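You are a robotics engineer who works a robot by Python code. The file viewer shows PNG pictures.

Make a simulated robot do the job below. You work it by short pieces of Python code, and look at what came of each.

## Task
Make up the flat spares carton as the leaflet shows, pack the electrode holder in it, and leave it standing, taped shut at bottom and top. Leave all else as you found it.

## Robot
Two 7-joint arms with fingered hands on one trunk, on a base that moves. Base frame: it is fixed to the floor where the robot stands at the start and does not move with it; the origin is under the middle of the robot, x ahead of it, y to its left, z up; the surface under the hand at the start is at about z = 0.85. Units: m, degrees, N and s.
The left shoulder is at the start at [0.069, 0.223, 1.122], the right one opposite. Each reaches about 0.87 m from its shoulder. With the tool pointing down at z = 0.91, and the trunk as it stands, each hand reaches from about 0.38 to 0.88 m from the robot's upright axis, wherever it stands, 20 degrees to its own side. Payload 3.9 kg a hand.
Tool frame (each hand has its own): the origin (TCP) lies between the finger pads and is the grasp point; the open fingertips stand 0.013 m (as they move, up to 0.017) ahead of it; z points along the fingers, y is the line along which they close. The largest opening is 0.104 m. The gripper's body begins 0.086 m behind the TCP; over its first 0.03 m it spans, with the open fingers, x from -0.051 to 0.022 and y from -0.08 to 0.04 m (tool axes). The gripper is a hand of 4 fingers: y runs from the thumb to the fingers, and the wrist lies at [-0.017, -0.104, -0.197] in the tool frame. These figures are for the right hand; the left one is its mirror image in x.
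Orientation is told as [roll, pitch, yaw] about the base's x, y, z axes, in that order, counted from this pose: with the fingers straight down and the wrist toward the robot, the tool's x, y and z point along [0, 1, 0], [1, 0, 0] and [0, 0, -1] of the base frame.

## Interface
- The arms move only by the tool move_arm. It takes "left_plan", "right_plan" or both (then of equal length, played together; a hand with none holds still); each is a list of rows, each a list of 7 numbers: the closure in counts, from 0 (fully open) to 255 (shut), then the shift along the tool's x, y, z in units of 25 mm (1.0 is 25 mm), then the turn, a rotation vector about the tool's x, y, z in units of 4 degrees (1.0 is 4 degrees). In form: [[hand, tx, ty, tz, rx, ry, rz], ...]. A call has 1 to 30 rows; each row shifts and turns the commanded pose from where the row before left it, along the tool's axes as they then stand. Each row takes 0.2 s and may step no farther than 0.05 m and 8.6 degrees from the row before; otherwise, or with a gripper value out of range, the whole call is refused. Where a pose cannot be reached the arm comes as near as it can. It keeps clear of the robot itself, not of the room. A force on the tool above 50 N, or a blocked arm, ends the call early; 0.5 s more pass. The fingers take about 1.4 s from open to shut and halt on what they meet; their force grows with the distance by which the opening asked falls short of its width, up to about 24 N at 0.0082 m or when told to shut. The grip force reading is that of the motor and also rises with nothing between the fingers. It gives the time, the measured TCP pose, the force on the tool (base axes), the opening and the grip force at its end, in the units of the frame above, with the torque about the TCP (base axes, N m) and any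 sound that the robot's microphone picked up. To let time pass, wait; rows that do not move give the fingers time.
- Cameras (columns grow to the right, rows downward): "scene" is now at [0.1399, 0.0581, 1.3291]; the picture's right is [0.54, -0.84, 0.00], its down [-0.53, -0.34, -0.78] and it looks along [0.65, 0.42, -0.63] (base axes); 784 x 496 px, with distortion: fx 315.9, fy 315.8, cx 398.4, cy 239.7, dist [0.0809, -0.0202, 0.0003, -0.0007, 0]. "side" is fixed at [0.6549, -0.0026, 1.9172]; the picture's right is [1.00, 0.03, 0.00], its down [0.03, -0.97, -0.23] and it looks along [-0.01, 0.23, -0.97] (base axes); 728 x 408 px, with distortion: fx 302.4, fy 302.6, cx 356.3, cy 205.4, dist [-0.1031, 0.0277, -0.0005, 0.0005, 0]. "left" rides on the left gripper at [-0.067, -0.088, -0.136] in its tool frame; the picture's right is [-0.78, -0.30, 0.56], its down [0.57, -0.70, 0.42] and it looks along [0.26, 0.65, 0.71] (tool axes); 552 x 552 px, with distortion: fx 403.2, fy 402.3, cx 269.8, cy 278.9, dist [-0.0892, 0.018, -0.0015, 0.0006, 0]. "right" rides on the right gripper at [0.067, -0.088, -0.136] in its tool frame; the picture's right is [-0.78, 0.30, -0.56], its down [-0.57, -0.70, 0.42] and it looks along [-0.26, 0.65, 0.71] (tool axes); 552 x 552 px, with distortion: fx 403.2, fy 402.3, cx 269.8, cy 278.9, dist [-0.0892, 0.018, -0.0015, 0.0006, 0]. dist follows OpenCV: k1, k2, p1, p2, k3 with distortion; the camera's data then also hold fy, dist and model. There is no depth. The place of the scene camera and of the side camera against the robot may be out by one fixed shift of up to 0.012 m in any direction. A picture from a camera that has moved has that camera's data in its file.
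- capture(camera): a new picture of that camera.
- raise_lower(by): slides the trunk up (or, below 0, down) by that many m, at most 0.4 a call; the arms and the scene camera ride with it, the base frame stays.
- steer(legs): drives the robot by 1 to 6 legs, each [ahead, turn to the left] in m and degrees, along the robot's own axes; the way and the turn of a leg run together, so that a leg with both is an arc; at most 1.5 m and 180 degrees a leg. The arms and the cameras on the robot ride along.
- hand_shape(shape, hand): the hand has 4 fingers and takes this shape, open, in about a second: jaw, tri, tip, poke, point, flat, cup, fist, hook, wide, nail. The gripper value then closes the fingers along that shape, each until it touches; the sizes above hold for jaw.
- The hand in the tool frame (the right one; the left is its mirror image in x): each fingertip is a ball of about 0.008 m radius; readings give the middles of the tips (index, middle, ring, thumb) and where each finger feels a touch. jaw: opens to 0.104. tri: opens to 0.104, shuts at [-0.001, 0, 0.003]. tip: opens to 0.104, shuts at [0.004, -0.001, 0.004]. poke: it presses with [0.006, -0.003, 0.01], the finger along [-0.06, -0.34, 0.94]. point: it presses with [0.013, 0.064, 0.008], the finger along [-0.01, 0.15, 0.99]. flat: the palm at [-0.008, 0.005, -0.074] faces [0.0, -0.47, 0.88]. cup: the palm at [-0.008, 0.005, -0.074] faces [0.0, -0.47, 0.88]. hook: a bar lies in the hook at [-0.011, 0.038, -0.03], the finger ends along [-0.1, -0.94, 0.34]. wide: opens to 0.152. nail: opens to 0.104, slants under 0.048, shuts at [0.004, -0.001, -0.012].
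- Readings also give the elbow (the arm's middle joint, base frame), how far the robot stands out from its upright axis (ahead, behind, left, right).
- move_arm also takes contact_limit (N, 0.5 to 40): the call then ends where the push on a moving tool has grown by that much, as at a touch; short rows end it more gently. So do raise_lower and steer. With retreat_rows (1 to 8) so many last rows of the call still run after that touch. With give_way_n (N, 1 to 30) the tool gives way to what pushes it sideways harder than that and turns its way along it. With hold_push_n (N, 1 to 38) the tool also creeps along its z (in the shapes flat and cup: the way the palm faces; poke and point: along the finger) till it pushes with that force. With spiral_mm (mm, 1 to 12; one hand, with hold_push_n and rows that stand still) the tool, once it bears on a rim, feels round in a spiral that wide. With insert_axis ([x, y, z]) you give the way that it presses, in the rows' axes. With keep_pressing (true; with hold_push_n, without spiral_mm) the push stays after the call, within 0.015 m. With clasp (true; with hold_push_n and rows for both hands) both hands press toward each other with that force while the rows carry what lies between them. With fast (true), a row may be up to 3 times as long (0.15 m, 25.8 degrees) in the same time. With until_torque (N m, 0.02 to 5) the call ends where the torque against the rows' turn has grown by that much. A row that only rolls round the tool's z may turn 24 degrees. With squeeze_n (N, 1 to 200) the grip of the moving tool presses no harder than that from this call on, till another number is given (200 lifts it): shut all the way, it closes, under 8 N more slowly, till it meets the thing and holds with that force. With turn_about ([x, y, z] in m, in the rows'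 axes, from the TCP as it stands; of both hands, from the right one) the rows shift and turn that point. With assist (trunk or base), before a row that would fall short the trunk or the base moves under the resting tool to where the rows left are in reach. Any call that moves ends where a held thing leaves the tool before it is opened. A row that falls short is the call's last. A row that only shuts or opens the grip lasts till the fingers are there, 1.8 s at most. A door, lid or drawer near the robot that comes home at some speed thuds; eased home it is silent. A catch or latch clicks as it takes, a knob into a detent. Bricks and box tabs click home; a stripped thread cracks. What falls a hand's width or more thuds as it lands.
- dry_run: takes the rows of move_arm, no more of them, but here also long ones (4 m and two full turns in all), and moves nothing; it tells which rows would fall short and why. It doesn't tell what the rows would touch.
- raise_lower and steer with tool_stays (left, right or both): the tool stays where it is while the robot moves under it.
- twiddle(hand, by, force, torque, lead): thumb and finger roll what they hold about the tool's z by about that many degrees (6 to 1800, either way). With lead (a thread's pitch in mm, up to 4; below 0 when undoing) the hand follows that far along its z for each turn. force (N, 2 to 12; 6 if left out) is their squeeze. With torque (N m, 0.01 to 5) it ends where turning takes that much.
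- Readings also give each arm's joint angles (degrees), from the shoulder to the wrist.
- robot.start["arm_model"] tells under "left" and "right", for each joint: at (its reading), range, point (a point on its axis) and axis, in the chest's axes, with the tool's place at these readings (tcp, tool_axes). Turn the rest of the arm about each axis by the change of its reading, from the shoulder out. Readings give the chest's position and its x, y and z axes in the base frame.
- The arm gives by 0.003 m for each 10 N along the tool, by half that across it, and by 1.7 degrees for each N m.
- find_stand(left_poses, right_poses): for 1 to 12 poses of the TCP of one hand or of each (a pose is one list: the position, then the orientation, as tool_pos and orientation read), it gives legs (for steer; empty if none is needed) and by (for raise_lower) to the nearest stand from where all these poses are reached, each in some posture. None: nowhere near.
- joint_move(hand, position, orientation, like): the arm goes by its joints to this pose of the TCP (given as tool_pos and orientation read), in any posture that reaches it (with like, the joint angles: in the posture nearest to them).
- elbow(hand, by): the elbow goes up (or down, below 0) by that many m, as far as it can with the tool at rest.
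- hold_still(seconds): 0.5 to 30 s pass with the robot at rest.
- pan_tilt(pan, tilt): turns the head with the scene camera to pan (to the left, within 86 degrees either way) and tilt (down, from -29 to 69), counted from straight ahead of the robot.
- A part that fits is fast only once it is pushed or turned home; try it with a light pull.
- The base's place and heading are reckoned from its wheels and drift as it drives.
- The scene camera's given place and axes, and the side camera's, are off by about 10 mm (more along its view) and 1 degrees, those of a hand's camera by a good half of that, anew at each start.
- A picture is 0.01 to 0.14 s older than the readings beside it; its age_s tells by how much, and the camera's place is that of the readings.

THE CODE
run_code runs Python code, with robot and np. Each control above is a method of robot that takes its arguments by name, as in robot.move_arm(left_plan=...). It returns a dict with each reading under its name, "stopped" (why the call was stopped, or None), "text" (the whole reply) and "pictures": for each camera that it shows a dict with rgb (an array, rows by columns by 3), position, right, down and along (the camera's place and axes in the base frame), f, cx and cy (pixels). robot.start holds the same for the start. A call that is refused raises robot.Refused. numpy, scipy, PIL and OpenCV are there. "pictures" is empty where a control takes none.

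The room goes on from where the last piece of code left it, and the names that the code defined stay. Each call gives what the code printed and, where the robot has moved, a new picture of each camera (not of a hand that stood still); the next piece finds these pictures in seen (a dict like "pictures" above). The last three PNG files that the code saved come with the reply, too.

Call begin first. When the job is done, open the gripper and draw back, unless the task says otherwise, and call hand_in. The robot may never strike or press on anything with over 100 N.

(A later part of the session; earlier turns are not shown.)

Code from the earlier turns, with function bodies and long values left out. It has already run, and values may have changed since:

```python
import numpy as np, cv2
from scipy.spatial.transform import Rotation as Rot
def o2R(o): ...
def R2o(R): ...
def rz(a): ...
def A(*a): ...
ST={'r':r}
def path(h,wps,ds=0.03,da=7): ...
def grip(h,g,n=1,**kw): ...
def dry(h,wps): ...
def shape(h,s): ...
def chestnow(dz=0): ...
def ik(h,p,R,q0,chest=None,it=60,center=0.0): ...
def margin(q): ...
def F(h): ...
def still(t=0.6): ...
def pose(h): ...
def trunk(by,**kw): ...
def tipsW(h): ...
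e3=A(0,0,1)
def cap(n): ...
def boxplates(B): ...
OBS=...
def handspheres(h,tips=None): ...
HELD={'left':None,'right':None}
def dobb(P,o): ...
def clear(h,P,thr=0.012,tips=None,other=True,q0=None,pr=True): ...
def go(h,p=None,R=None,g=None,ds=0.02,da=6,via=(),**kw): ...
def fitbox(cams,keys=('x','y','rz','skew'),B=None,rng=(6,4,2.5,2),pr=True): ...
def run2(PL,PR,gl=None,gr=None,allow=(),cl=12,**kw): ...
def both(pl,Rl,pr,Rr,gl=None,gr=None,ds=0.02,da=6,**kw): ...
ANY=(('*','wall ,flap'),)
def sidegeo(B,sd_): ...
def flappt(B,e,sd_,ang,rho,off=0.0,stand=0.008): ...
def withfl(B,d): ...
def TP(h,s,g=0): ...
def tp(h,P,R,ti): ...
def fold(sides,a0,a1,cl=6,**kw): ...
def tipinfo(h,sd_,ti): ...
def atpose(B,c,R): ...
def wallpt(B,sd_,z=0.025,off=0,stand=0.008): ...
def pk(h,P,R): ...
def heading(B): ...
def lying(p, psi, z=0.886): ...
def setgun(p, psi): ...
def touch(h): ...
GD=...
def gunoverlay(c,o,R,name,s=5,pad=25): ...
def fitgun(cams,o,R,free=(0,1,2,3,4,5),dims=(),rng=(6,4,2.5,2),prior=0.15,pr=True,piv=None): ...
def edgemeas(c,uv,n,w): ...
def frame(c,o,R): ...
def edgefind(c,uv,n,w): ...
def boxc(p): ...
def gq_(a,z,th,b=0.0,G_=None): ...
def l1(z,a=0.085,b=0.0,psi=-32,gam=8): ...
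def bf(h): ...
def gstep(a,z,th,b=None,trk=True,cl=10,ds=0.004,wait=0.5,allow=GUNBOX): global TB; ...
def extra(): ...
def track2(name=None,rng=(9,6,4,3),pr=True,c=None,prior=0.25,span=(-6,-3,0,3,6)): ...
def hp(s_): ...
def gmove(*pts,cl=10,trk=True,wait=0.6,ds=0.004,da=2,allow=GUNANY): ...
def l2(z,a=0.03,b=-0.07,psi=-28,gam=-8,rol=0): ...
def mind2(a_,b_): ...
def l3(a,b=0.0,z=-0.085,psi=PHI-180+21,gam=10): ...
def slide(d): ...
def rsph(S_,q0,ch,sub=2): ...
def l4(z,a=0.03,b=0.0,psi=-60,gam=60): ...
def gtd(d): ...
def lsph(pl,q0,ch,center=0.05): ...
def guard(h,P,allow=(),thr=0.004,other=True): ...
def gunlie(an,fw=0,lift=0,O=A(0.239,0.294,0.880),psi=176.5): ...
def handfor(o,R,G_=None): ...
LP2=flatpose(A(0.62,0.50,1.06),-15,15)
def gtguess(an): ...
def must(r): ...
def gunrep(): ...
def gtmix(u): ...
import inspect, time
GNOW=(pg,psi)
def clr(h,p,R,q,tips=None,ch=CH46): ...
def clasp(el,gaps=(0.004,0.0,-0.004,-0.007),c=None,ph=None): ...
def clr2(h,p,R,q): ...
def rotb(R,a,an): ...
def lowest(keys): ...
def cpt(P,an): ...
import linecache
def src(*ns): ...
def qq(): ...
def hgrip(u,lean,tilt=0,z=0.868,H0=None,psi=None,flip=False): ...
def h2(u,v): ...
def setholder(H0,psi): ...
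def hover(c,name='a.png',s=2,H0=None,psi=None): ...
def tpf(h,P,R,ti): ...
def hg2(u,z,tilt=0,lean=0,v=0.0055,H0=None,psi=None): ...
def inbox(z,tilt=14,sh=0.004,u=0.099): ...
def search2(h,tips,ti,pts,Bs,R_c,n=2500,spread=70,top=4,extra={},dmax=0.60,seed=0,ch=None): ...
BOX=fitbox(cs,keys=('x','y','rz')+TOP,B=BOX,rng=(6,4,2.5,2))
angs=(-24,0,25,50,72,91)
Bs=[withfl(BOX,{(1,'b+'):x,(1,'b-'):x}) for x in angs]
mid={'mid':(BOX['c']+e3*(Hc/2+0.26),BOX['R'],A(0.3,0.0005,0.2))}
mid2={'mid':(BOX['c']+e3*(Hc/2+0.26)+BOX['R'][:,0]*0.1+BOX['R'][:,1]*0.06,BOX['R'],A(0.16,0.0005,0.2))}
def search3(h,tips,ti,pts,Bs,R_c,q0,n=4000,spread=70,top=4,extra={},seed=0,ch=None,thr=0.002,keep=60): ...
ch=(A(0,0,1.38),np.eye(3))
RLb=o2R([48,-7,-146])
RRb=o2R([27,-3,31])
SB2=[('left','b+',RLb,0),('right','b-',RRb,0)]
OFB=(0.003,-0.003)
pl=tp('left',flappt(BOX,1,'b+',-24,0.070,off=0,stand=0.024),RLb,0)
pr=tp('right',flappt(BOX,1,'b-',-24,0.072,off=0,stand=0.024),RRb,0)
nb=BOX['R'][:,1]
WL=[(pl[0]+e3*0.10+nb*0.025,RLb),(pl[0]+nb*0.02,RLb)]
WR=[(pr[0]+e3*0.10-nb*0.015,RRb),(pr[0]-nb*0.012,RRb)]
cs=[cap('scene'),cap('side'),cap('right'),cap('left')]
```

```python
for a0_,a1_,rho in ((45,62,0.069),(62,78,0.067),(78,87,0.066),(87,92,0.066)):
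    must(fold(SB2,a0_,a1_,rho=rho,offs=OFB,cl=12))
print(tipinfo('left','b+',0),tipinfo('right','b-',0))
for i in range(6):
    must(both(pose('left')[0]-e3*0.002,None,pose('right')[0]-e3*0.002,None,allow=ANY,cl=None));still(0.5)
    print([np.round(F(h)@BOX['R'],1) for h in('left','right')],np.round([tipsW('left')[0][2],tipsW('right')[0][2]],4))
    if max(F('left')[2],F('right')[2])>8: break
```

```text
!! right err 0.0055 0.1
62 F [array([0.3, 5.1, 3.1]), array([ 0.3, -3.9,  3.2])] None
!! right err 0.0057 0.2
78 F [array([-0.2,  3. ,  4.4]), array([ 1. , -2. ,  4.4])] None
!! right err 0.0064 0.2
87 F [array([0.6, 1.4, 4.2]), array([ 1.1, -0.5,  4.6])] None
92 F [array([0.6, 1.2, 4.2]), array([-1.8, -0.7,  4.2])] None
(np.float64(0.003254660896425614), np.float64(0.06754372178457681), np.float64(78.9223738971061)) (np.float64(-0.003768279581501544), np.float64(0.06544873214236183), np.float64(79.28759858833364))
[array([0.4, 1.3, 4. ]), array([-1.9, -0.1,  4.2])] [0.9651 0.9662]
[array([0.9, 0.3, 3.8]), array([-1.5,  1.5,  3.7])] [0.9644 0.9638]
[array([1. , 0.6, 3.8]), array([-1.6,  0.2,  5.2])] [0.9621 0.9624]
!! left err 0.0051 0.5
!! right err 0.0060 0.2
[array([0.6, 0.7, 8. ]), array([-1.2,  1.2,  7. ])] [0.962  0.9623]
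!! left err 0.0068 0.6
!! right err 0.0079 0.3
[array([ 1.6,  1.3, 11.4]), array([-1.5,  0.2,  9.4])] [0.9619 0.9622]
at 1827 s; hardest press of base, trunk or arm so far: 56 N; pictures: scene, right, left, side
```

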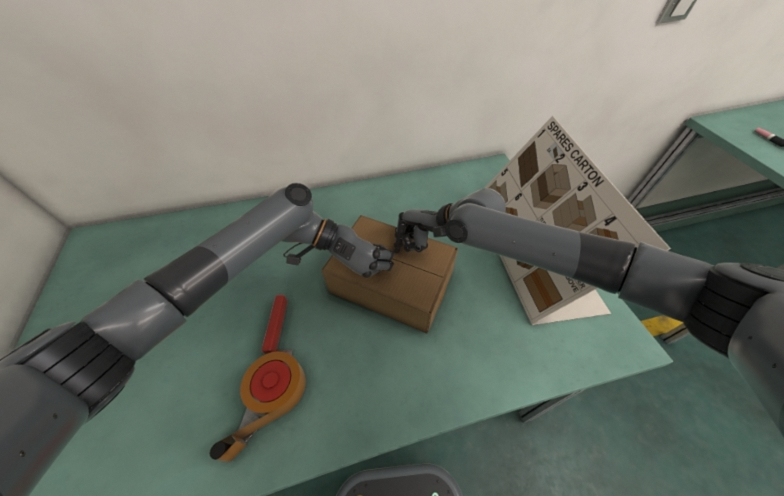

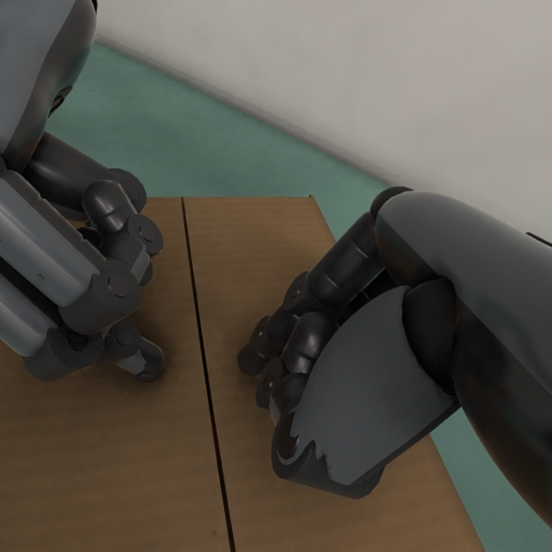

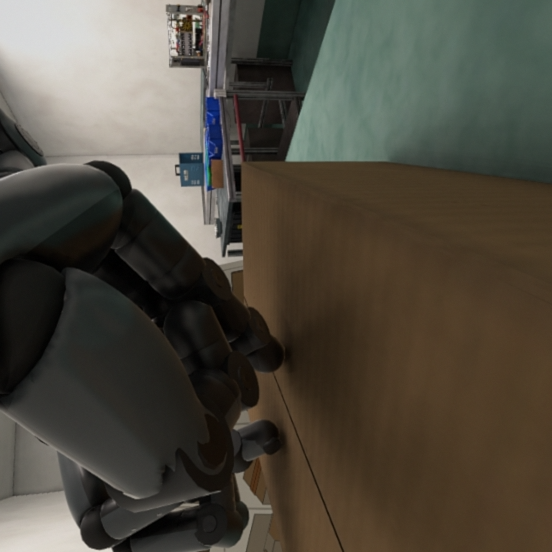

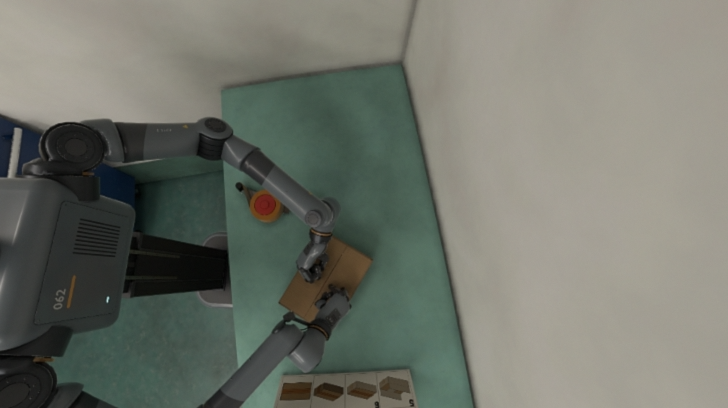

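```python
for a0_,a1_ in ((92,85),(85,72),(72,58),(58,42)):
    must(fold(SB2,a0_,a1_,rho=0.066,offs=OFB,cl=14))
BOX['fl'][1,'b+']=BOX['fl'][1,'b-']=65
must(both(pose('left')[0]+e3*0.06+nb*0.03,None,pose('right')[0]+e3*0.06-nb*0.03,None,allow=ANY,cl=5));still(0.5)
cs=[cap('scene'),cap('side'),cap('right'),cap('left')]
BOX=fitbox(cs,keys=('x','y','z','rz',(1,'b+'),(1,'b-')),B=BOX,rng=(8,6,4,2.5,2));print(qq())
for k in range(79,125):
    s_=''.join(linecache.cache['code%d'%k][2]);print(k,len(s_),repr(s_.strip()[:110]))
```

```text
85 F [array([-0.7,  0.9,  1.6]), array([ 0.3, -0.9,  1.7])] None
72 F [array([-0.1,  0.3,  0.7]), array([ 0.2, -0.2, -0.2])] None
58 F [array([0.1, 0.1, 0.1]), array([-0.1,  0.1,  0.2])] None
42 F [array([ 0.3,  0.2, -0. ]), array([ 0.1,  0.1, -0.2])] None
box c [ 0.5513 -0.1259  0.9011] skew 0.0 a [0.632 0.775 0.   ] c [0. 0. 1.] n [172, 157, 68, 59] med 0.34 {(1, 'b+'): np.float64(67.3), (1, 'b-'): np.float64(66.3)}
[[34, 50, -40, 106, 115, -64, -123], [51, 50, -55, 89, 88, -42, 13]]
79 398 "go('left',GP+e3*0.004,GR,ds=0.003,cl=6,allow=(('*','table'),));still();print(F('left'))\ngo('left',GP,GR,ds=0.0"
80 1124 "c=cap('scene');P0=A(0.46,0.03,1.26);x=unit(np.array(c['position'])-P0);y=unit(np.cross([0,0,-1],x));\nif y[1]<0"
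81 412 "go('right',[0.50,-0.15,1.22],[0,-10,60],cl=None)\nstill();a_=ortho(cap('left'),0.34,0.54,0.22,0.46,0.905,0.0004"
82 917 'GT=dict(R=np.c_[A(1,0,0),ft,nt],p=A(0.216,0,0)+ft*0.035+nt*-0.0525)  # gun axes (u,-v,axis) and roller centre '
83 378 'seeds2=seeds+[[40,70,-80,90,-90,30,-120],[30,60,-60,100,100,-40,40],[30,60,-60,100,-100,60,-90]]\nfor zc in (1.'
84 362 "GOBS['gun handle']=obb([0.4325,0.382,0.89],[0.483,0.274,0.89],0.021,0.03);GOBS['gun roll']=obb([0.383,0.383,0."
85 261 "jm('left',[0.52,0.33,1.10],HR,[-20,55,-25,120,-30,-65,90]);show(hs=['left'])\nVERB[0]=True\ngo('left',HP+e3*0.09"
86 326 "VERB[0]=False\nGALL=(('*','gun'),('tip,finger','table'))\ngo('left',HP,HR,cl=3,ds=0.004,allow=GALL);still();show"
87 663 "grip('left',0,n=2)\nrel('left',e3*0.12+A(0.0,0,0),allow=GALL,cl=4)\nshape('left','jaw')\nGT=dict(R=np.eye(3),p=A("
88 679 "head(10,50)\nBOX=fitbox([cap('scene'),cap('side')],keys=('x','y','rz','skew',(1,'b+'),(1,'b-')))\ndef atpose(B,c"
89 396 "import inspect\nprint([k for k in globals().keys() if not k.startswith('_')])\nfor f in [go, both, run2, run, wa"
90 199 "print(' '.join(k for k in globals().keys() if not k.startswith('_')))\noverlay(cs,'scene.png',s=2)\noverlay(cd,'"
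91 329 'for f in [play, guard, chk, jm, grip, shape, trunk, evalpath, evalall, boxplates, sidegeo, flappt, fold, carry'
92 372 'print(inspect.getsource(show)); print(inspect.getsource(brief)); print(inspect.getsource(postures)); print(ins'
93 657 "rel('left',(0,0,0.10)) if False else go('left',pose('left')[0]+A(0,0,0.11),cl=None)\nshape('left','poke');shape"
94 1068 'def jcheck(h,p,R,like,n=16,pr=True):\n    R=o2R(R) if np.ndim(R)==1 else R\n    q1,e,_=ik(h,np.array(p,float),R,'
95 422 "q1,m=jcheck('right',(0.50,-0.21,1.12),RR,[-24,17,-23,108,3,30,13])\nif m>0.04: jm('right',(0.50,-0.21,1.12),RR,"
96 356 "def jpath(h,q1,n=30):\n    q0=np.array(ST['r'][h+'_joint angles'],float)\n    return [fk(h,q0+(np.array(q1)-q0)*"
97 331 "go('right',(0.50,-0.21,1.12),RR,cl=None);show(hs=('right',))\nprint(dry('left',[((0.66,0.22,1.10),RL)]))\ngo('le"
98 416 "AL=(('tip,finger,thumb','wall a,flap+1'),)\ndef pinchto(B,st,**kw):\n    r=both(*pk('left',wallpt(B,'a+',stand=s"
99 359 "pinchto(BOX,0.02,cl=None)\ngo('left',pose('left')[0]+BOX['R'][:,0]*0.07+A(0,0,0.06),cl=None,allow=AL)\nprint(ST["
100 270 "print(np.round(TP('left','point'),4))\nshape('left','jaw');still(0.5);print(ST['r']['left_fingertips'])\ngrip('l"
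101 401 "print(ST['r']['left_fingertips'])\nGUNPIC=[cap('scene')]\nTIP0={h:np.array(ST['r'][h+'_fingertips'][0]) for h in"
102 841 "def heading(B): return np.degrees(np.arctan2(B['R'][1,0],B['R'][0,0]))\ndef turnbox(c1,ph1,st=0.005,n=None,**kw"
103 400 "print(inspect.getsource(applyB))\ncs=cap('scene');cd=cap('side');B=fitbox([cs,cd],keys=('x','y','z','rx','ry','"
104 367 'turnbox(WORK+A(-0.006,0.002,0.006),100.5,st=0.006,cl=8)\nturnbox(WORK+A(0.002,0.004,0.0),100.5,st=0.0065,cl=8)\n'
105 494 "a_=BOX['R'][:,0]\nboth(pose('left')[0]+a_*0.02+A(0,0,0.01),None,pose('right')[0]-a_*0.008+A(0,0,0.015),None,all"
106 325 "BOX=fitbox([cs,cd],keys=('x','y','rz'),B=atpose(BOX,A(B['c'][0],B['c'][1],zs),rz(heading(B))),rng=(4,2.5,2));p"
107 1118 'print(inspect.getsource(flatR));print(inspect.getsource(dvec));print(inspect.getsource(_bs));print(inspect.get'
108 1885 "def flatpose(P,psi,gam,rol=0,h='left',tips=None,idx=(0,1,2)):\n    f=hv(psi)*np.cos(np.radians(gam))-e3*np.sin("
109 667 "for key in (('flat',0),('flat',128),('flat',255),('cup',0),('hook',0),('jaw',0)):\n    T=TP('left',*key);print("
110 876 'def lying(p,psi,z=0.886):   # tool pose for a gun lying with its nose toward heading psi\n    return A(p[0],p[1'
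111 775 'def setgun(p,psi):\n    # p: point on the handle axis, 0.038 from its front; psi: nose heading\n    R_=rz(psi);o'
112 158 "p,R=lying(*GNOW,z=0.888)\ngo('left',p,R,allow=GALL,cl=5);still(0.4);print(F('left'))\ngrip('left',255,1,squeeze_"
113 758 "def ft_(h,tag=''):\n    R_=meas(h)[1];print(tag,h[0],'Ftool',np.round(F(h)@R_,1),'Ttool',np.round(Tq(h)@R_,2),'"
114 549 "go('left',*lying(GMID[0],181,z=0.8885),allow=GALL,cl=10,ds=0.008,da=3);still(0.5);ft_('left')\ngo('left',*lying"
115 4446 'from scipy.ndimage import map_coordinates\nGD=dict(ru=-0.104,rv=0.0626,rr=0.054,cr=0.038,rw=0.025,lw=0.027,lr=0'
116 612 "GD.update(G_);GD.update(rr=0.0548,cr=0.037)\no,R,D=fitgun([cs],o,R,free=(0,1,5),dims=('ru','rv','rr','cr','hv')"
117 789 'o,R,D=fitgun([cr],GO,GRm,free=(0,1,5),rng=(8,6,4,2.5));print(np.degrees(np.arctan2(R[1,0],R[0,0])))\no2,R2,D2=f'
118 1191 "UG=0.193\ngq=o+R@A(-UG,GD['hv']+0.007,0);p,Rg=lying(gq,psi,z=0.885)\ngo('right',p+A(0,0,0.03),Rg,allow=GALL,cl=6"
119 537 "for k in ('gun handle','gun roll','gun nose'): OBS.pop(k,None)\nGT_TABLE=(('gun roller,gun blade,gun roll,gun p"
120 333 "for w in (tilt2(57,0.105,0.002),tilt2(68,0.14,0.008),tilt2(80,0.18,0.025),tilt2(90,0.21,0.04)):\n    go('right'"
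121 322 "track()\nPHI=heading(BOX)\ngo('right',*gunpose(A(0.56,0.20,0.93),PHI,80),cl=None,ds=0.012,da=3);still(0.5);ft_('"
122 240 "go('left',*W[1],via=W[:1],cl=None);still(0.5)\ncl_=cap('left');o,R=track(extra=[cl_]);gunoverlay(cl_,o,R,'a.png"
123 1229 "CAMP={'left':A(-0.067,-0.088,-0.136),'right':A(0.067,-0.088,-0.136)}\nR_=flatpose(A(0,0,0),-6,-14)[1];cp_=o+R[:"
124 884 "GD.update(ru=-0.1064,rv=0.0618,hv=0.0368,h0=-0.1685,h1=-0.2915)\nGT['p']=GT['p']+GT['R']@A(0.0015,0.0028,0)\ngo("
at 1840 s; hardest press of base, trunk or arm so far: 56 N; pictures: scene, right, left, side
```

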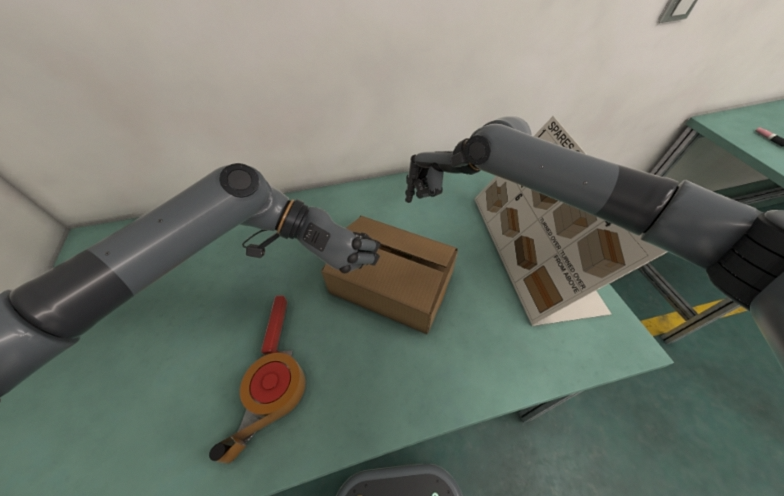

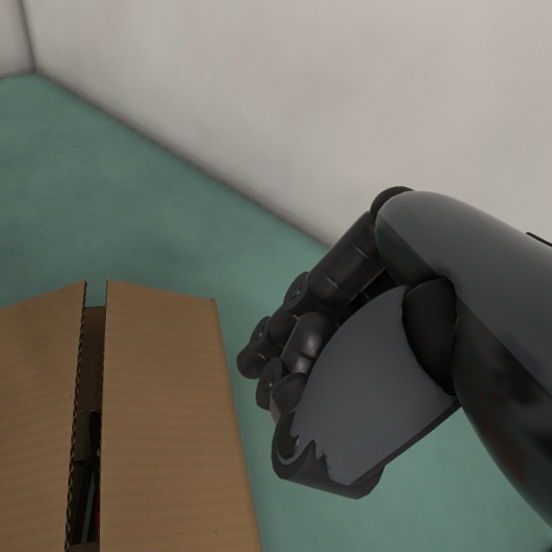

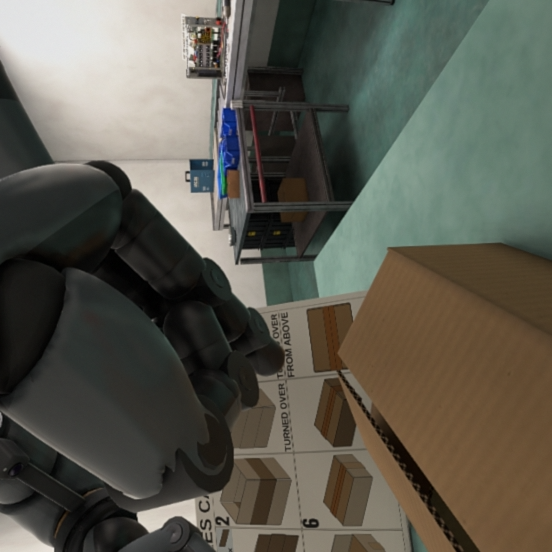

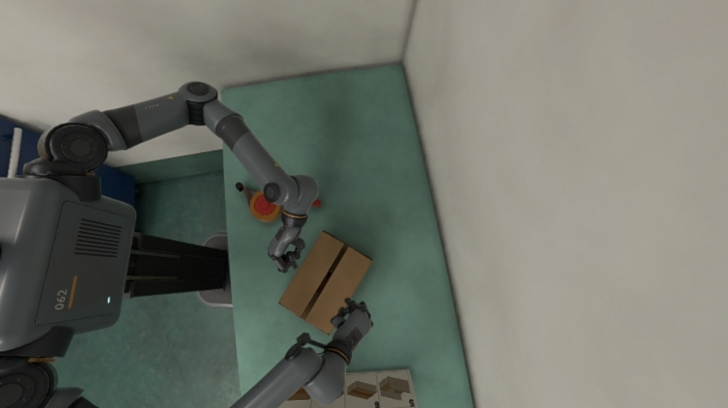

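```python
BOX['c'][2]=0.902;BOXN=atpose(BOX,BOX['c'],BOX['R']);ZTOP=0.956
GREFS=dict(p=A(0.1901,0.0637,0.0011),r=A(-1.6,0.9,6.4))
def gtd(d):
    pv=A(0,0.009,0);Q=rz(d-GREFS['r'][2]);return dict(p=pv+Q@(GREFS['p']-pv),R=Q@Rot.from_rotvec(np.radians(GREFS['r'])).as_matrix())
def gtguess(an): return gtd(an)
JT=np.array([[0.009,0.024,0.003],[-0.011,0.024,0.004],[-0.031,0.024,0],[0,-0.009,0.002]])
def obsmin(x,keys):
    return min((round(float((dobb(x[1],OBS[k])-x[2]).min()),3),k,x[0][(dobb(x[1],OBS[k])-x[2]).argmin()]) for k in keys)
S1=[(-0.18,0.07,80,5,0),(-0.18,-0.046,80,5,0),(-0.1437,-0.046,80,-19,0),(-0.1437,0,48,-19,0),(-0.10,0.011,45,-12,0),(0.02,0.011,47,-14,0),(0.125,0.011,40,-14,0)]
S2=[(0.125,0.022,44,10,0),(0.135,0.02,8,12,0),(0.146,0.0,4,17,0),(0.146,-0.055,4,17,0),(0.147,-0.051,30,17,0),(0.148,-0.051,52,20,0)]
t0=time.time()
for cx,cy,phi in ((0.605,-0.045,101),(0.615,-0.09,101),(0.622,-0.13,101),(0.58,-0.10,101),(0.58,-0.10,108)):
    BOX=withfl(atpose(BOXN,A(cx,cy,0.902),rz(phi)),{(1,'b+'):90,(1,'b-'):90});PHI=phi
    for zc in (1.37,1.43):
        RS,mm=rsph(S1,A(0,50,-30,110,60,-40,-20),(A(0,0,zc),np.eye(3)));print((cx,cy,phi),zc,'start m%d'%mm,min(obsmin(x,['leaflet','table']) for x in RS),np.round(RS[2][3]),np.round(RS[-1][3]))
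    for zc in (1.24,1.30,1.36):
        RS2,mm=rsph(S2,RS[-1][3],(A(0,0,zc),np.eye(3)));print('      ',zc,'end m%d'%mm,min(obsmin(x,['table']) for x in RS2),np.round(RS2[3][3]),np.round(RS2[-1][3]))
BOX=BOXN;HELD['right']=None;print(time.time()-t0)
```

```text
(0.605, -0.045, 101) 1.37 start m25 (0.041, 'leaflet', 'camera') [ 14.  60. -46. 101.  35.  28. -66.] [ 28.   7. -63.  95. -20. -42. -71.]
(0.605, -0.045, 101) 1.43 start m24 (0.041, 'leaflet', 'camera') [ 15.  54. -51.  90.  31.  35. -66.] [ 18.   1. -59.  86. -28. -31. -74.]
       1.24 end m3 (0.039, 'table', 'finger') [  79.  -19. -101.   58.   26.  -78.  -82.] [ 71.  21. -82. 107.  10. -68. -59.]
       1.3 end m-65 (0.039, 'table', 'finger') [  70.  -23. -106.   48.   21.  -72.  -81.] [ 62.  18. -83. 102.   1. -64. -60.]
       1.36 end m-675 (0.039, 'table', 'finger') [  65.  -23. -120.   41.   25.  -68.  -77.] [ 58.  16. -88.  94.  -6. -59. -55.]
(0.615, -0.09, 101) 1.37 start m25 (0.001, 'leaflet', 'camera') [ 19.  67. -53.  97.  40.  37. -64.] [ 24.  12. -59. 101. -15. -40. -76.]
(0.615, -0.09, 101) 1.43 start m29 (0.001, 'leaflet', 'camera') [ 21.  60. -59.  86.  37.  43. -65.] [ 15.   7. -56.  93. -21. -30. -81.]
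       1.24 end m14 (0.039, 'table', 'finger') [ 75.  -8. -99.  71.  19. -82. -83.] [ 65.  28. -78. 113.   8. -67. -64.]
       1.3 end m9 (0.039, 'table', 'finger') [ 61. -14. -97.  58.   6. -76. -86.] [ 51.  23. -76. 107.  -2. -63. -70.]
       1.36 end m0 (0.039, 'table', 'finger') [ 52. -21. -99.  39.  -1. -66. -85.] [ 44.  20. -76. 100. -11. -57. -70.]
(0.622, -0.13, 101) 1.37 start m25 (-0.027, 'leaflet', 'camera') [ 21.  69. -55.  91.  38.  42. -58.] [ 23.  20. -58. 106. -12. -39. -77.]
(0.622, -0.13, 101) 1.43 start m33 (-0.027, 'leaflet', 'camera') [ 23.  62. -61.  80.  37.  49. -60.] [ 14.  13. -54.  98. -16. -29. -84.]
       1.24 end m22 (0.039, 'table', 'finger') [ 71.   0. -97.  80.  14. -84. -85.] [ 59.  35. -74. 118.   8. -65. -69.]
       1.3 end m18 (0.039, 'table', 'finger') [ 57.  -5. -94.  68.   1. -78. -89.] [ 46.  29. -72. 112.  -2. -61. -75.]
       1.36 end m12 (0.039, 'table', 'finger') [ 48. -11. -94.  53.  -8. -70. -88.] [ 38.  26. -72. 104. -11. -54. -75.]
(0.58, -0.1, 101) 1.37 start m19 (-0.005, 'leaflet', 'camera') [  9.  69. -45. 102.  35.  36. -63.] [ 21.  16. -62. 108. -19. -43. -74.]
(0.58, -0.1, 101) 1.43 start m27 (-0.005, 'leaflet', 'camera') [ 12.  62. -52.  91.  33.  42. -64.] [ 10.   9. -58.  99. -25. -32. -80.]
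       1.24 end m16 (0.039, 'table', 'finger') [ 73.  -6. -99.  79.  17. -88. -81.] [ 63.  30. -79. 120.   6. -72. -62.]
       1.3 end m11 (0.039, 'table', 'finger') [ 56. -11. -96.  66.   1. -82. -87.] [ 46.  24. -75. 113.  -6. -67. -72.]
       1.36 end m6 (0.039, 'table', 'finger') [ 46. -16. -96.  50.  -9. -73. -87.] [ 37.  21. -75. 106. -15. -60. -73.]
(0.58, -0.1, 108) 1.37 start m19 (-0.016, 'leaflet', 'camera') [ 22.  70. -58.  93.  33.  46. -55.] [ 22.  25. -66. 115. -14. -39. -74.]
(0.58, -0.1, 108) 1.43 start m27 (-0.016, 'leaflet', 'camera') [ 24.  63. -65.  82.  33.  52. -58.] [ 11.  18. -62. 107. -17. -30. -83.]
       1.24 end m14 (0.039, 'table', 'finger') [  70.   -0. -101.   91.   11.  -89.  -82.] [ 58.  35. -78. 127.   5. -67. -68.]
       1.3 end m18 (0.039, 'table', 'finger') [ 50.  -4. -96.  79.  -8. -84. -92.] [ 39.  28. -73. 120.  -6. -63. -81.]
       1.36 end m15 (0.039, 'table', 'finger') [ 39.  -7. -94.  66. -19. -75. -93.] [ 30.  25. -73. 113. -14. -55. -82.]
3.6360321044921875
at 1840 s; hardest press of base, trunk or arm so far: 56 N; pictures: none, as the robot has not moved
```

```python
WORK=A(0.605,-0.045,0.902);c0=BOX['c'].copy();ph0=heading(BOX);print(c0,ph0)
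Bs=[atpose(BOX,c0+(WORK-c0)*u,rz(ph0+(101-ph0)*u)) for u in (0,0.5,1)]
qn=qq()
oL=search3('left',TP('left','poke'),0,[wallpt(B,'a+',z=0.018) for B in Bs],Bs,o2R([10,0,-70]),[45,40,-50,85,85,-65,-50],spread=60,top=5,thr=0.004)
oR=search3('right',TP('right','poke'),0,[wallpt(B,'a-',z=0.018) for B in Bs],Bs,o2R([0,-10,50]),[35,55,-55,100,65,-45,5],spread=60,top=5,thr=0.004)
```

```text
[ 0.5649 -0.0253  0.902 ] 61.098390465350235
left 3
   45 0.006 [-40.  -2.  11.] z [ 0.15 -0.62 -0.77] [14, 22, -30, 82, 26, -29, 53] [4, 23, -30, 93, 19, -31, 57]
   40 0.0055 [-38.  -8.  11.] z [ 0.22 -0.58 -0.78] [11, 17, -26, 82, 20, -27, 47] [1, 19, -28, 93, 13, -28, 51]
   30 0.005 [-44.  -9.  19.] z [ 0.33 -0.62 -0.71] [6, 8, -19, 81, 11, -22, 49] [-4, 10, -23, 91, 3, -22, 56]
right 8
   40 0.0061 [ 61.   3. -21.] z [ 0.29  0.82 -0.49] [-14, 32, -27, 103, 37, -11, 58] [16, 41, -43, 79, 60, -3, 59]
   39 0.0041 [ 47.  40. -21.] z [-0.15  0.84 -0.52] [9, 53, -40, 104, 63, -42, 81] [32, 40, -40, 68, 81, -50, 59]
   39 0.0062 [ 57.   6. -23.] z [ 0.27  0.79 -0.55] [-15, 29, -26, 105, 25, -18, 67] [12, 36, -34, 81, 46, -14, 64]
   36 0.0075 [ 53.  22. -28.] z [ 0.17  0.81 -0.56] [-10, 36, -29, 108, 28, -33, 85] [15, 36, -32, 83, 49, -32, 75]
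   35 0.0041 [ 27.   0. -30.] z [ 0.23  0.39 -0.89] [-11, 26, -34, 109, -15, -50, 87] [11, 25, -30, 86, 0, -46, 80]
at 1840 s; hardest press of base, trunk or arm so far: 56 N; pictures: none, as the robot has not moved
```

```python
RL=o2R([-40,-2,11]);RR=o2R([53,22,-28]);TIP0={h:np.array(ST['r'][h+'_fingertips'][0]) for h in ('left','right')}
_wallpt=wallpt
def wp_(B,sd_,stand): return _wallpt(B,sd_,z=0.018,stand=stand)
pl=pk('left',wp_(BOX,'a+',0.04),RL);pr=pk('right',wp_(BOX,'a-',0.04),RR)
WL=[(A(0.54,0.17,1.12),o2R([10,-5,-80])),(pl[0]+A(0,0.03,0.16),RL),pl]
WR=[(A(0.58,-0.17,1.10),o2R([35,5,10])),(pr[0]+e3*0.14,RR),pr]
for h,W in (('left',WL),('right',WR)): print(dry(h,W).split('\n')[0]);clear(h,path(h,W,.02,6),thr=0.025)
```

```text
every row is in reach
clear left n 38 margin 27 err 0.000 q [ 18.  29. -35.  79.  34. -25.  55.] {}
every row is in reach
clear right n 22 margin 13 err 0.000 q [-10.  49. -35. 109.  24. -24.  98.] {}
at 1840 s; hardest press of base, trunk or arm so far: 56 N; pictures: scene, side
```

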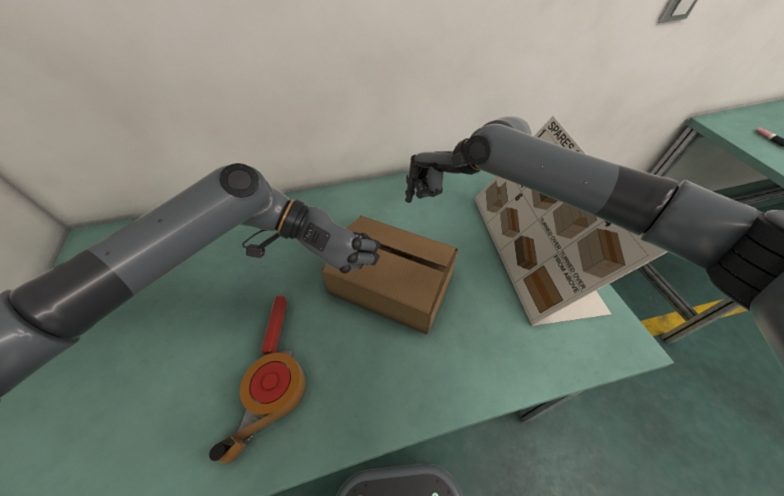

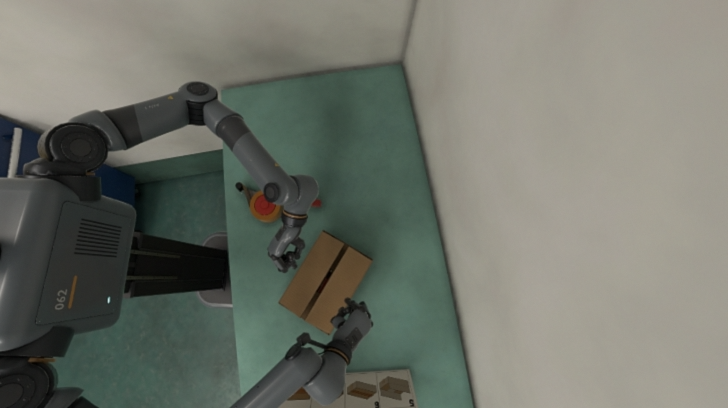

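```python
must(go('left',*WL[1],via=WL[:1],cl=None));must(go('right',*WR[1],via=WR[:1],cl=None));print(qq())
must(both(*pl,*pr,cl=4));still(0.5);print(qq())
AL=(('tip,finger,thumb','wall a,flap+1'),)
def pinchto(B,st,**kw):
    r=both(*pk('left',wp_(B,'a+',st),RL),*pk('right',wp_(B,'a-',st),RR),allow=AL,ds=0.006,**kw);still(0.6)
    print(st,'F',[np.round(F(h)@B['R'],1) for h in ('left','right')],r['stopped']);return r
for st in (0.015,0.011,0.009,0.007,0.005,0.0035):
    must(pinchto(BOX,st,cl=7))
    if min(abs(F(h)@BOX['R'][:,0]) for h in ('left','right'))>5: break
print(st,touch('left'),touch('right'))
```

```text
[[23, 52, -37, 103, 41, -37, 71], [-9, 71, -30, 131, 27, -31, 118]]
[[21, 35, -44, 79, 30, -21, 66], [-8, 53, -39, 108, 19, -21, 108]]
0.015 F [array([-0.1, -0.3, -0.4]), array([ 0.2,  0. , -0.1])] None
0.011 F [array([ 0.1, -0. , -0.2]), array([ 0. , -0. ,  0.1])] None
0.009 F [array([ 0.4, -0.1, -0.3]), array([0.3, 0.3, 0.4])] None
0.007 F [array([2.5, 0.1, 0.2]), array([0.3, 0.1, 0.1])] None
0.005 F [array([5.7, 0.6, 0.5]), array([-3. ,  0. , -0.8])] None
0.0035 F [array([ 8.3,  0.6, -0. ]), array([-6.5, -0.1, -0.4])] None
0.0035 ['left_touch: [[-0.0114, -0.0035, 0.006], -, -, [-0.0065, -0.0391, -0.036]]'] ['right_touch: [[0.0111, 0.0021, 0.0105], -, -, -]']
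at 1866 s; hardest press of base, trunk or arm so far: 56 N; pictures: scene, right, left, side
```

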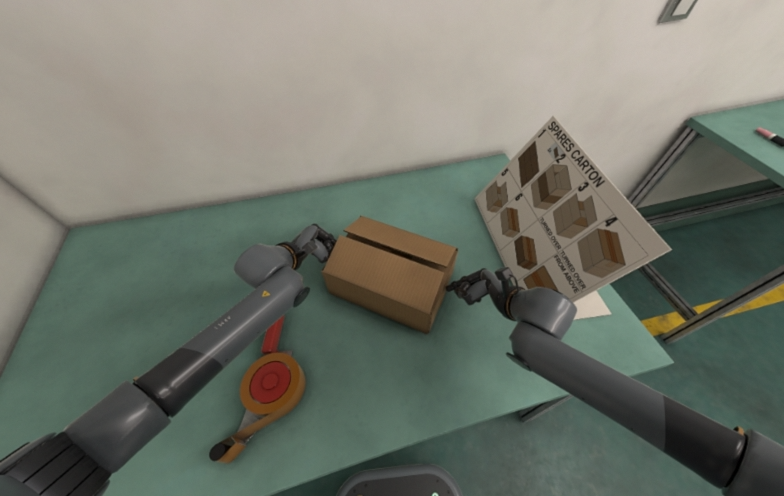

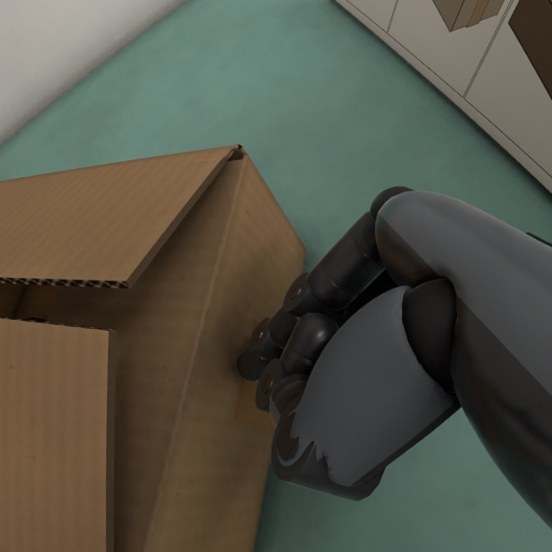

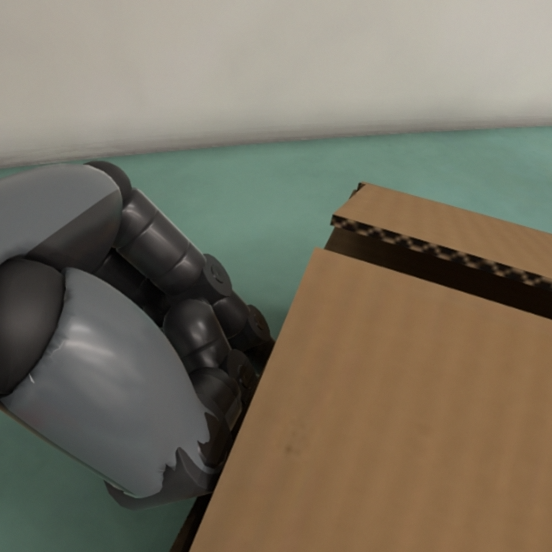

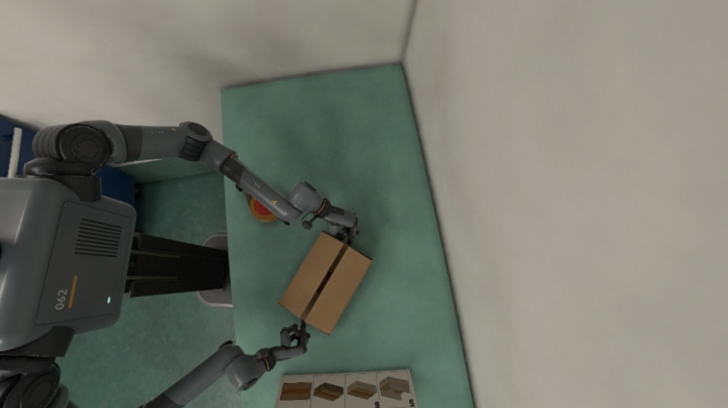

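```python
def turnbox(c1,ph1,st=0.004,n=None,**kw):
    c0=BOX['c'].copy();ph0=heading(BOX);n=n or int(max(1,abs(ph1-ph0)/1.5,np.linalg.norm(c1-c0)/0.004));PL=[];PR=[]
    for u in np.linspace(0,1,n+1)[1:]:
        B=atpose(BOX,c0+(c1-c0)*u,rz(ph0+(ph1-ph0)*u))
        PL.append(pk('left',wp_(B,'a+',st),RL));PR.append(pk('right',wp_(B,'a-',st),RR))
    r=run2(PL,PR,allow=(('*','wall a,wall b,flap'),),**kw)
    if not r['stopped']: BOX['c'],BOX['R']=B['c'],B['R']
    still(0.6);print('F',[np.round(F(h)@BOX['R'],1) for h in ('left','right')],r['stopped'],touch('left'),touch('right'));return r
for u in (1/3,2/3,1):
    must(turnbox(c0+(WORK-c0)*u,ph0+(101-ph0)*u,st=0.0035,cl=9))
    B=fitbox([cap('scene'),cap('side')],keys=('x','y','rz'),rng=(8,6,4,2.5,2),pr=False);print(round(heading(B),1),np.round(B['c']-BOX['c'],4),qq())
    if abs(heading(B)-heading(BOX))>6: break
```

```text
F [array([ 6.7, -0.9, -0.1]), array([-5.5,  1. ,  0.1])] None ['left_touch: [[-0.0108, 0.0, 0.0092], -, -, -]'] ['right_touch: [[0.0119, 0.0041, 0.0105], -, -, -]']
74.6 [-0.0001 -0.0001  0.    ] [[14, 32, -40, 86, 20, -25, 69], [5, 50, -44, 100, 25, -22, 107]]
F [array([ 7. , -0.7,  0.2]), array([-5.8,  0.9,  0.7])] None ['left_touch: [[-0.0103, -0.001, 0.0113], -, -, -]'] ['right_touch: [[0.011, 0.0032, 0.0115], -, -, -]']
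88.6 [-0.0025 -0.0022  0.    ] [[11, 32, -39, 89, 18, -26, 70], [14, 50, -48, 92, 34, -20, 103]]
F [array([ 6.7, -2.2,  1.4]), array([-5.4,  1.4,  0. ])] None ['left_touch: [[-0.0109, -0.0002, 0.0102], -, -, -]'] ['right_touch: [[0.0096, -0.0017, 0.009], -, -, -]']
101.1 [-0.0014 -0.0027  0.    ] [[7, 30, -38, 92, 14, -27, 70], [24, 49, -55, 83, 43, -18, 100]]
at 1874 s; hardest press of base, trunk or arm so far: 56 N; pictures: scene, right, left, side
```

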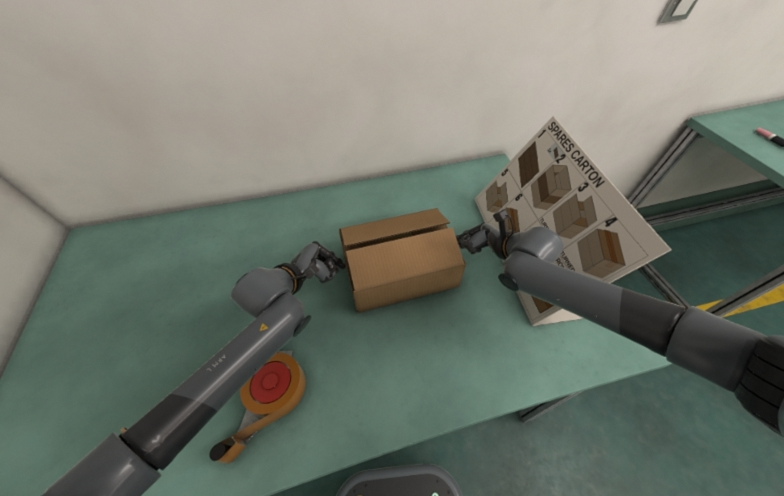

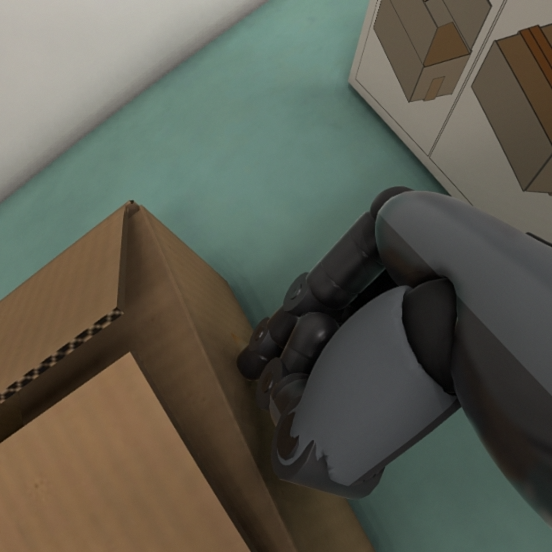

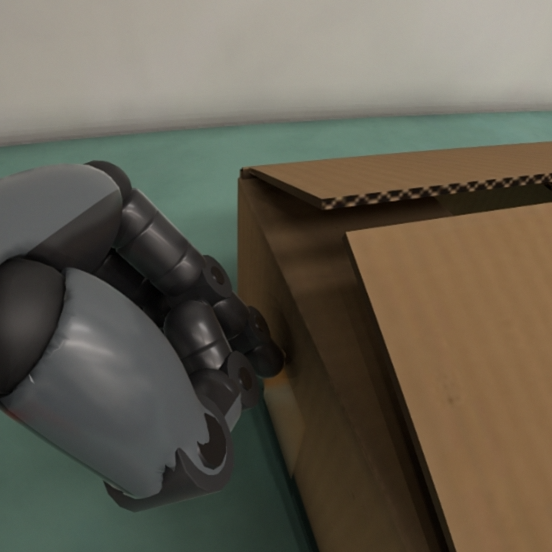

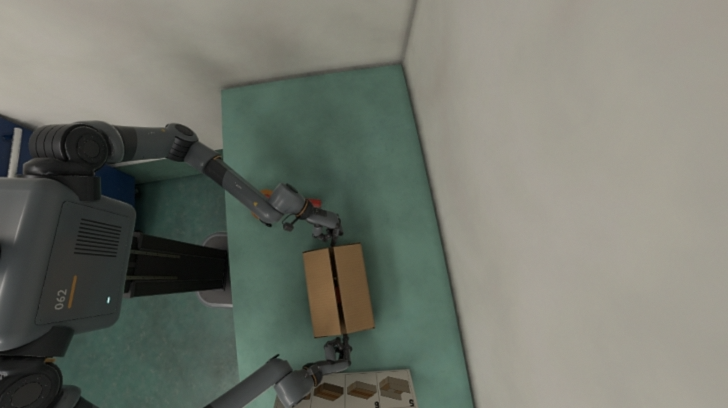

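```python
for st in (0.007,0.012,0.035): must(pinchto(BOX,st,cl=None))
must(both(pose('left')[0]+A(-0.01,0.04,0.14),None,pose('right')[0]+e3*0.16,None,cl=5));still(0.5)
BOX=fitbox([cap('scene'),cap('side'),cap('left'),cap('right')],keys=('x','y','rz',(1,'b+'),(1,'b-')),rng=(6,4,2.5,2));PHI=heading(BOX);print(BOX['c'],PHI)
shape('left','flat')
W=[(A(0.52,0.36,1.07),o2R([-15,-8,-5])),LP2];print(dry('left',W).split('\n')[0]);clear('left',path('left',W,.02,6),thr=0.03)
must(go('left',*W[1],via=W[:1],cl=None))
shape('right','jaw');grip('right',70,1,squeeze_n=200)
gp,psi=GNOW;p,R=lying(gp,psi,z=1.0)
W=[(A(0.54,-0.05,1.15),o2R([25,5,25])),(A(0.47,0.17,1.12),o2R([0,0,75])),(p,R)]
print(dry('right',W).split('\n')[0]);clear('right',path('right',W,0.02,6),thr=0.03);print(qq())
```

```text
0.007 F [array([1.3, 0.3, 0. ]), array([-1.2,  0.4, -0.4])] None
0.012 F [array([ 0. , -0.2, -0.3]), array([ 0.1, -0. ,  0.1])] None
0.035 F [array([-0.2, -0.2, -0.1]), array([ 0.1,  0. , -0. ])] None
box c [ 0.5851 -0.1554  0.902 ] skew 0.0 a [-0.018  1.     0.   ] c [0. 0. 1.] n [194, 188, 85, 76] med 0.30 {(1, 'b+'): np.float64(67.4), (1, 'b-'): np.float64(67.0)}
[ 0.6034 -0.0483  0.902 ] 101.30531189869413
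every row is in reach
clear left n 18 margin 24 err 0.000 q [ 42. 100. -90.  97.  53.  13.  38.] {}
every row is in reach
clear right n 32 margin 24 err 0.000 q [ 66.  12. -82.  86.  64. -44.   2.] {}
[[13, 97, -57, 93, 27, 13, 59], [32, 72, -52, 106, 57, -28, 104]]
at 1893 s; hardest press of base, trunk or arm so far: 56 N; pictures: scene, right, left, side
```

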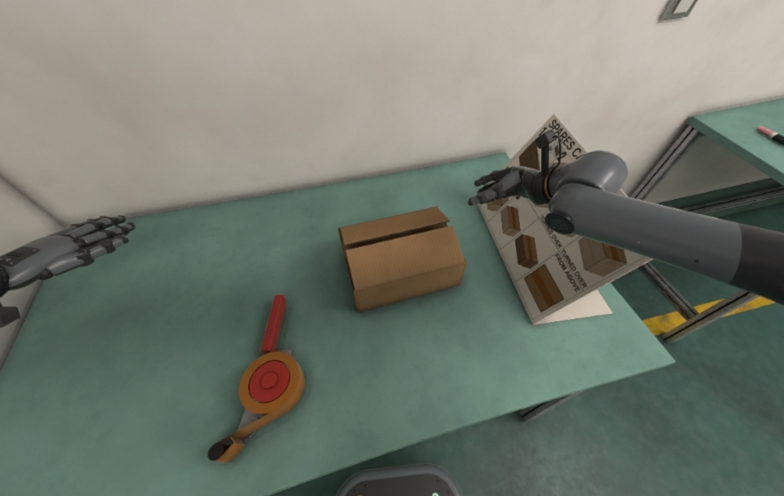

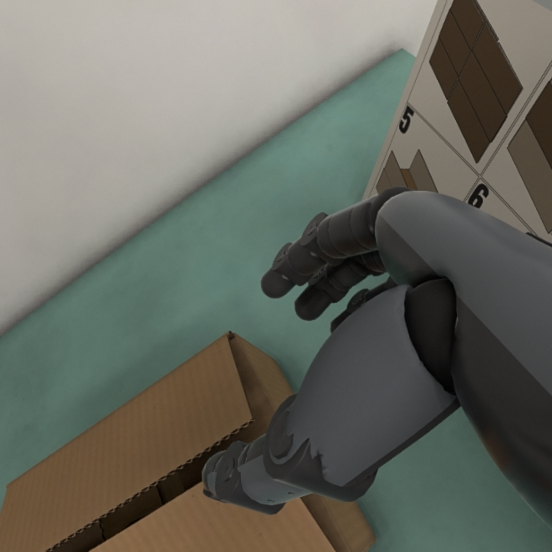

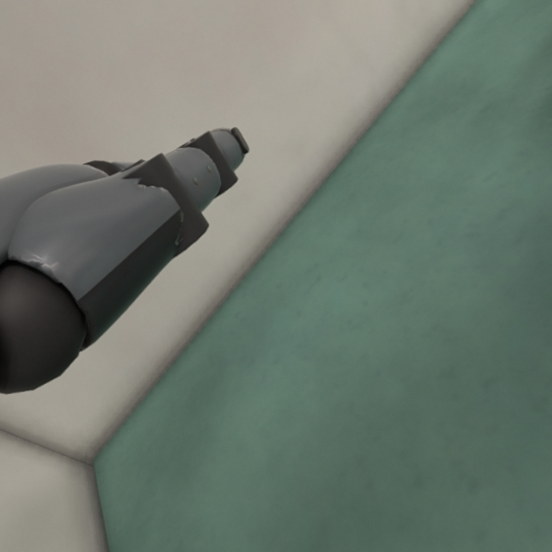

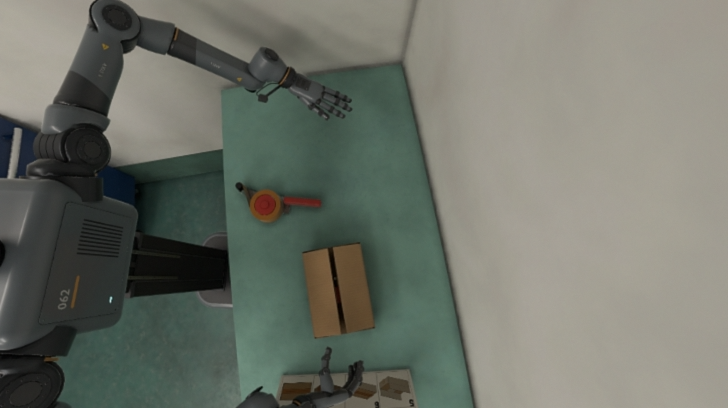

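```python
must(go('right',p,R,via=W[:-1],cl=None));still(0.8);print(qq())
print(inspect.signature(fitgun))
cr=cap('right');o0=A(0.238,0.2899,0.8795);R0g=rz(176.9)
o,R,D=fitgun([cr],o0,R0g,free=(0,1,5),rng=(8,6,4,2.5));psi=np.degrees(np.arctan2(R[1,0],R[0,0]));print(o,psi)
gunoverlay(cr,o,R,'a.png',s=2);GO,GRm=o,R
gp=o+R@A(-0.205,GD['hv'],0);setgun(o+R@A(-0.205,0.041,0),psi)
```

```text
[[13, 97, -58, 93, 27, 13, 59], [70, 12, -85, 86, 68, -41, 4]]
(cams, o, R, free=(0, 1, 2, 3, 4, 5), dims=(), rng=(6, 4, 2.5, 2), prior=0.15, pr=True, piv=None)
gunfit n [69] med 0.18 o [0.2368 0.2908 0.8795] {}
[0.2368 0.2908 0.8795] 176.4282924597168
at 1902 s; hardest press of base, trunk or arm so far: 56 N; pictures: scene, right, side, a.png
```

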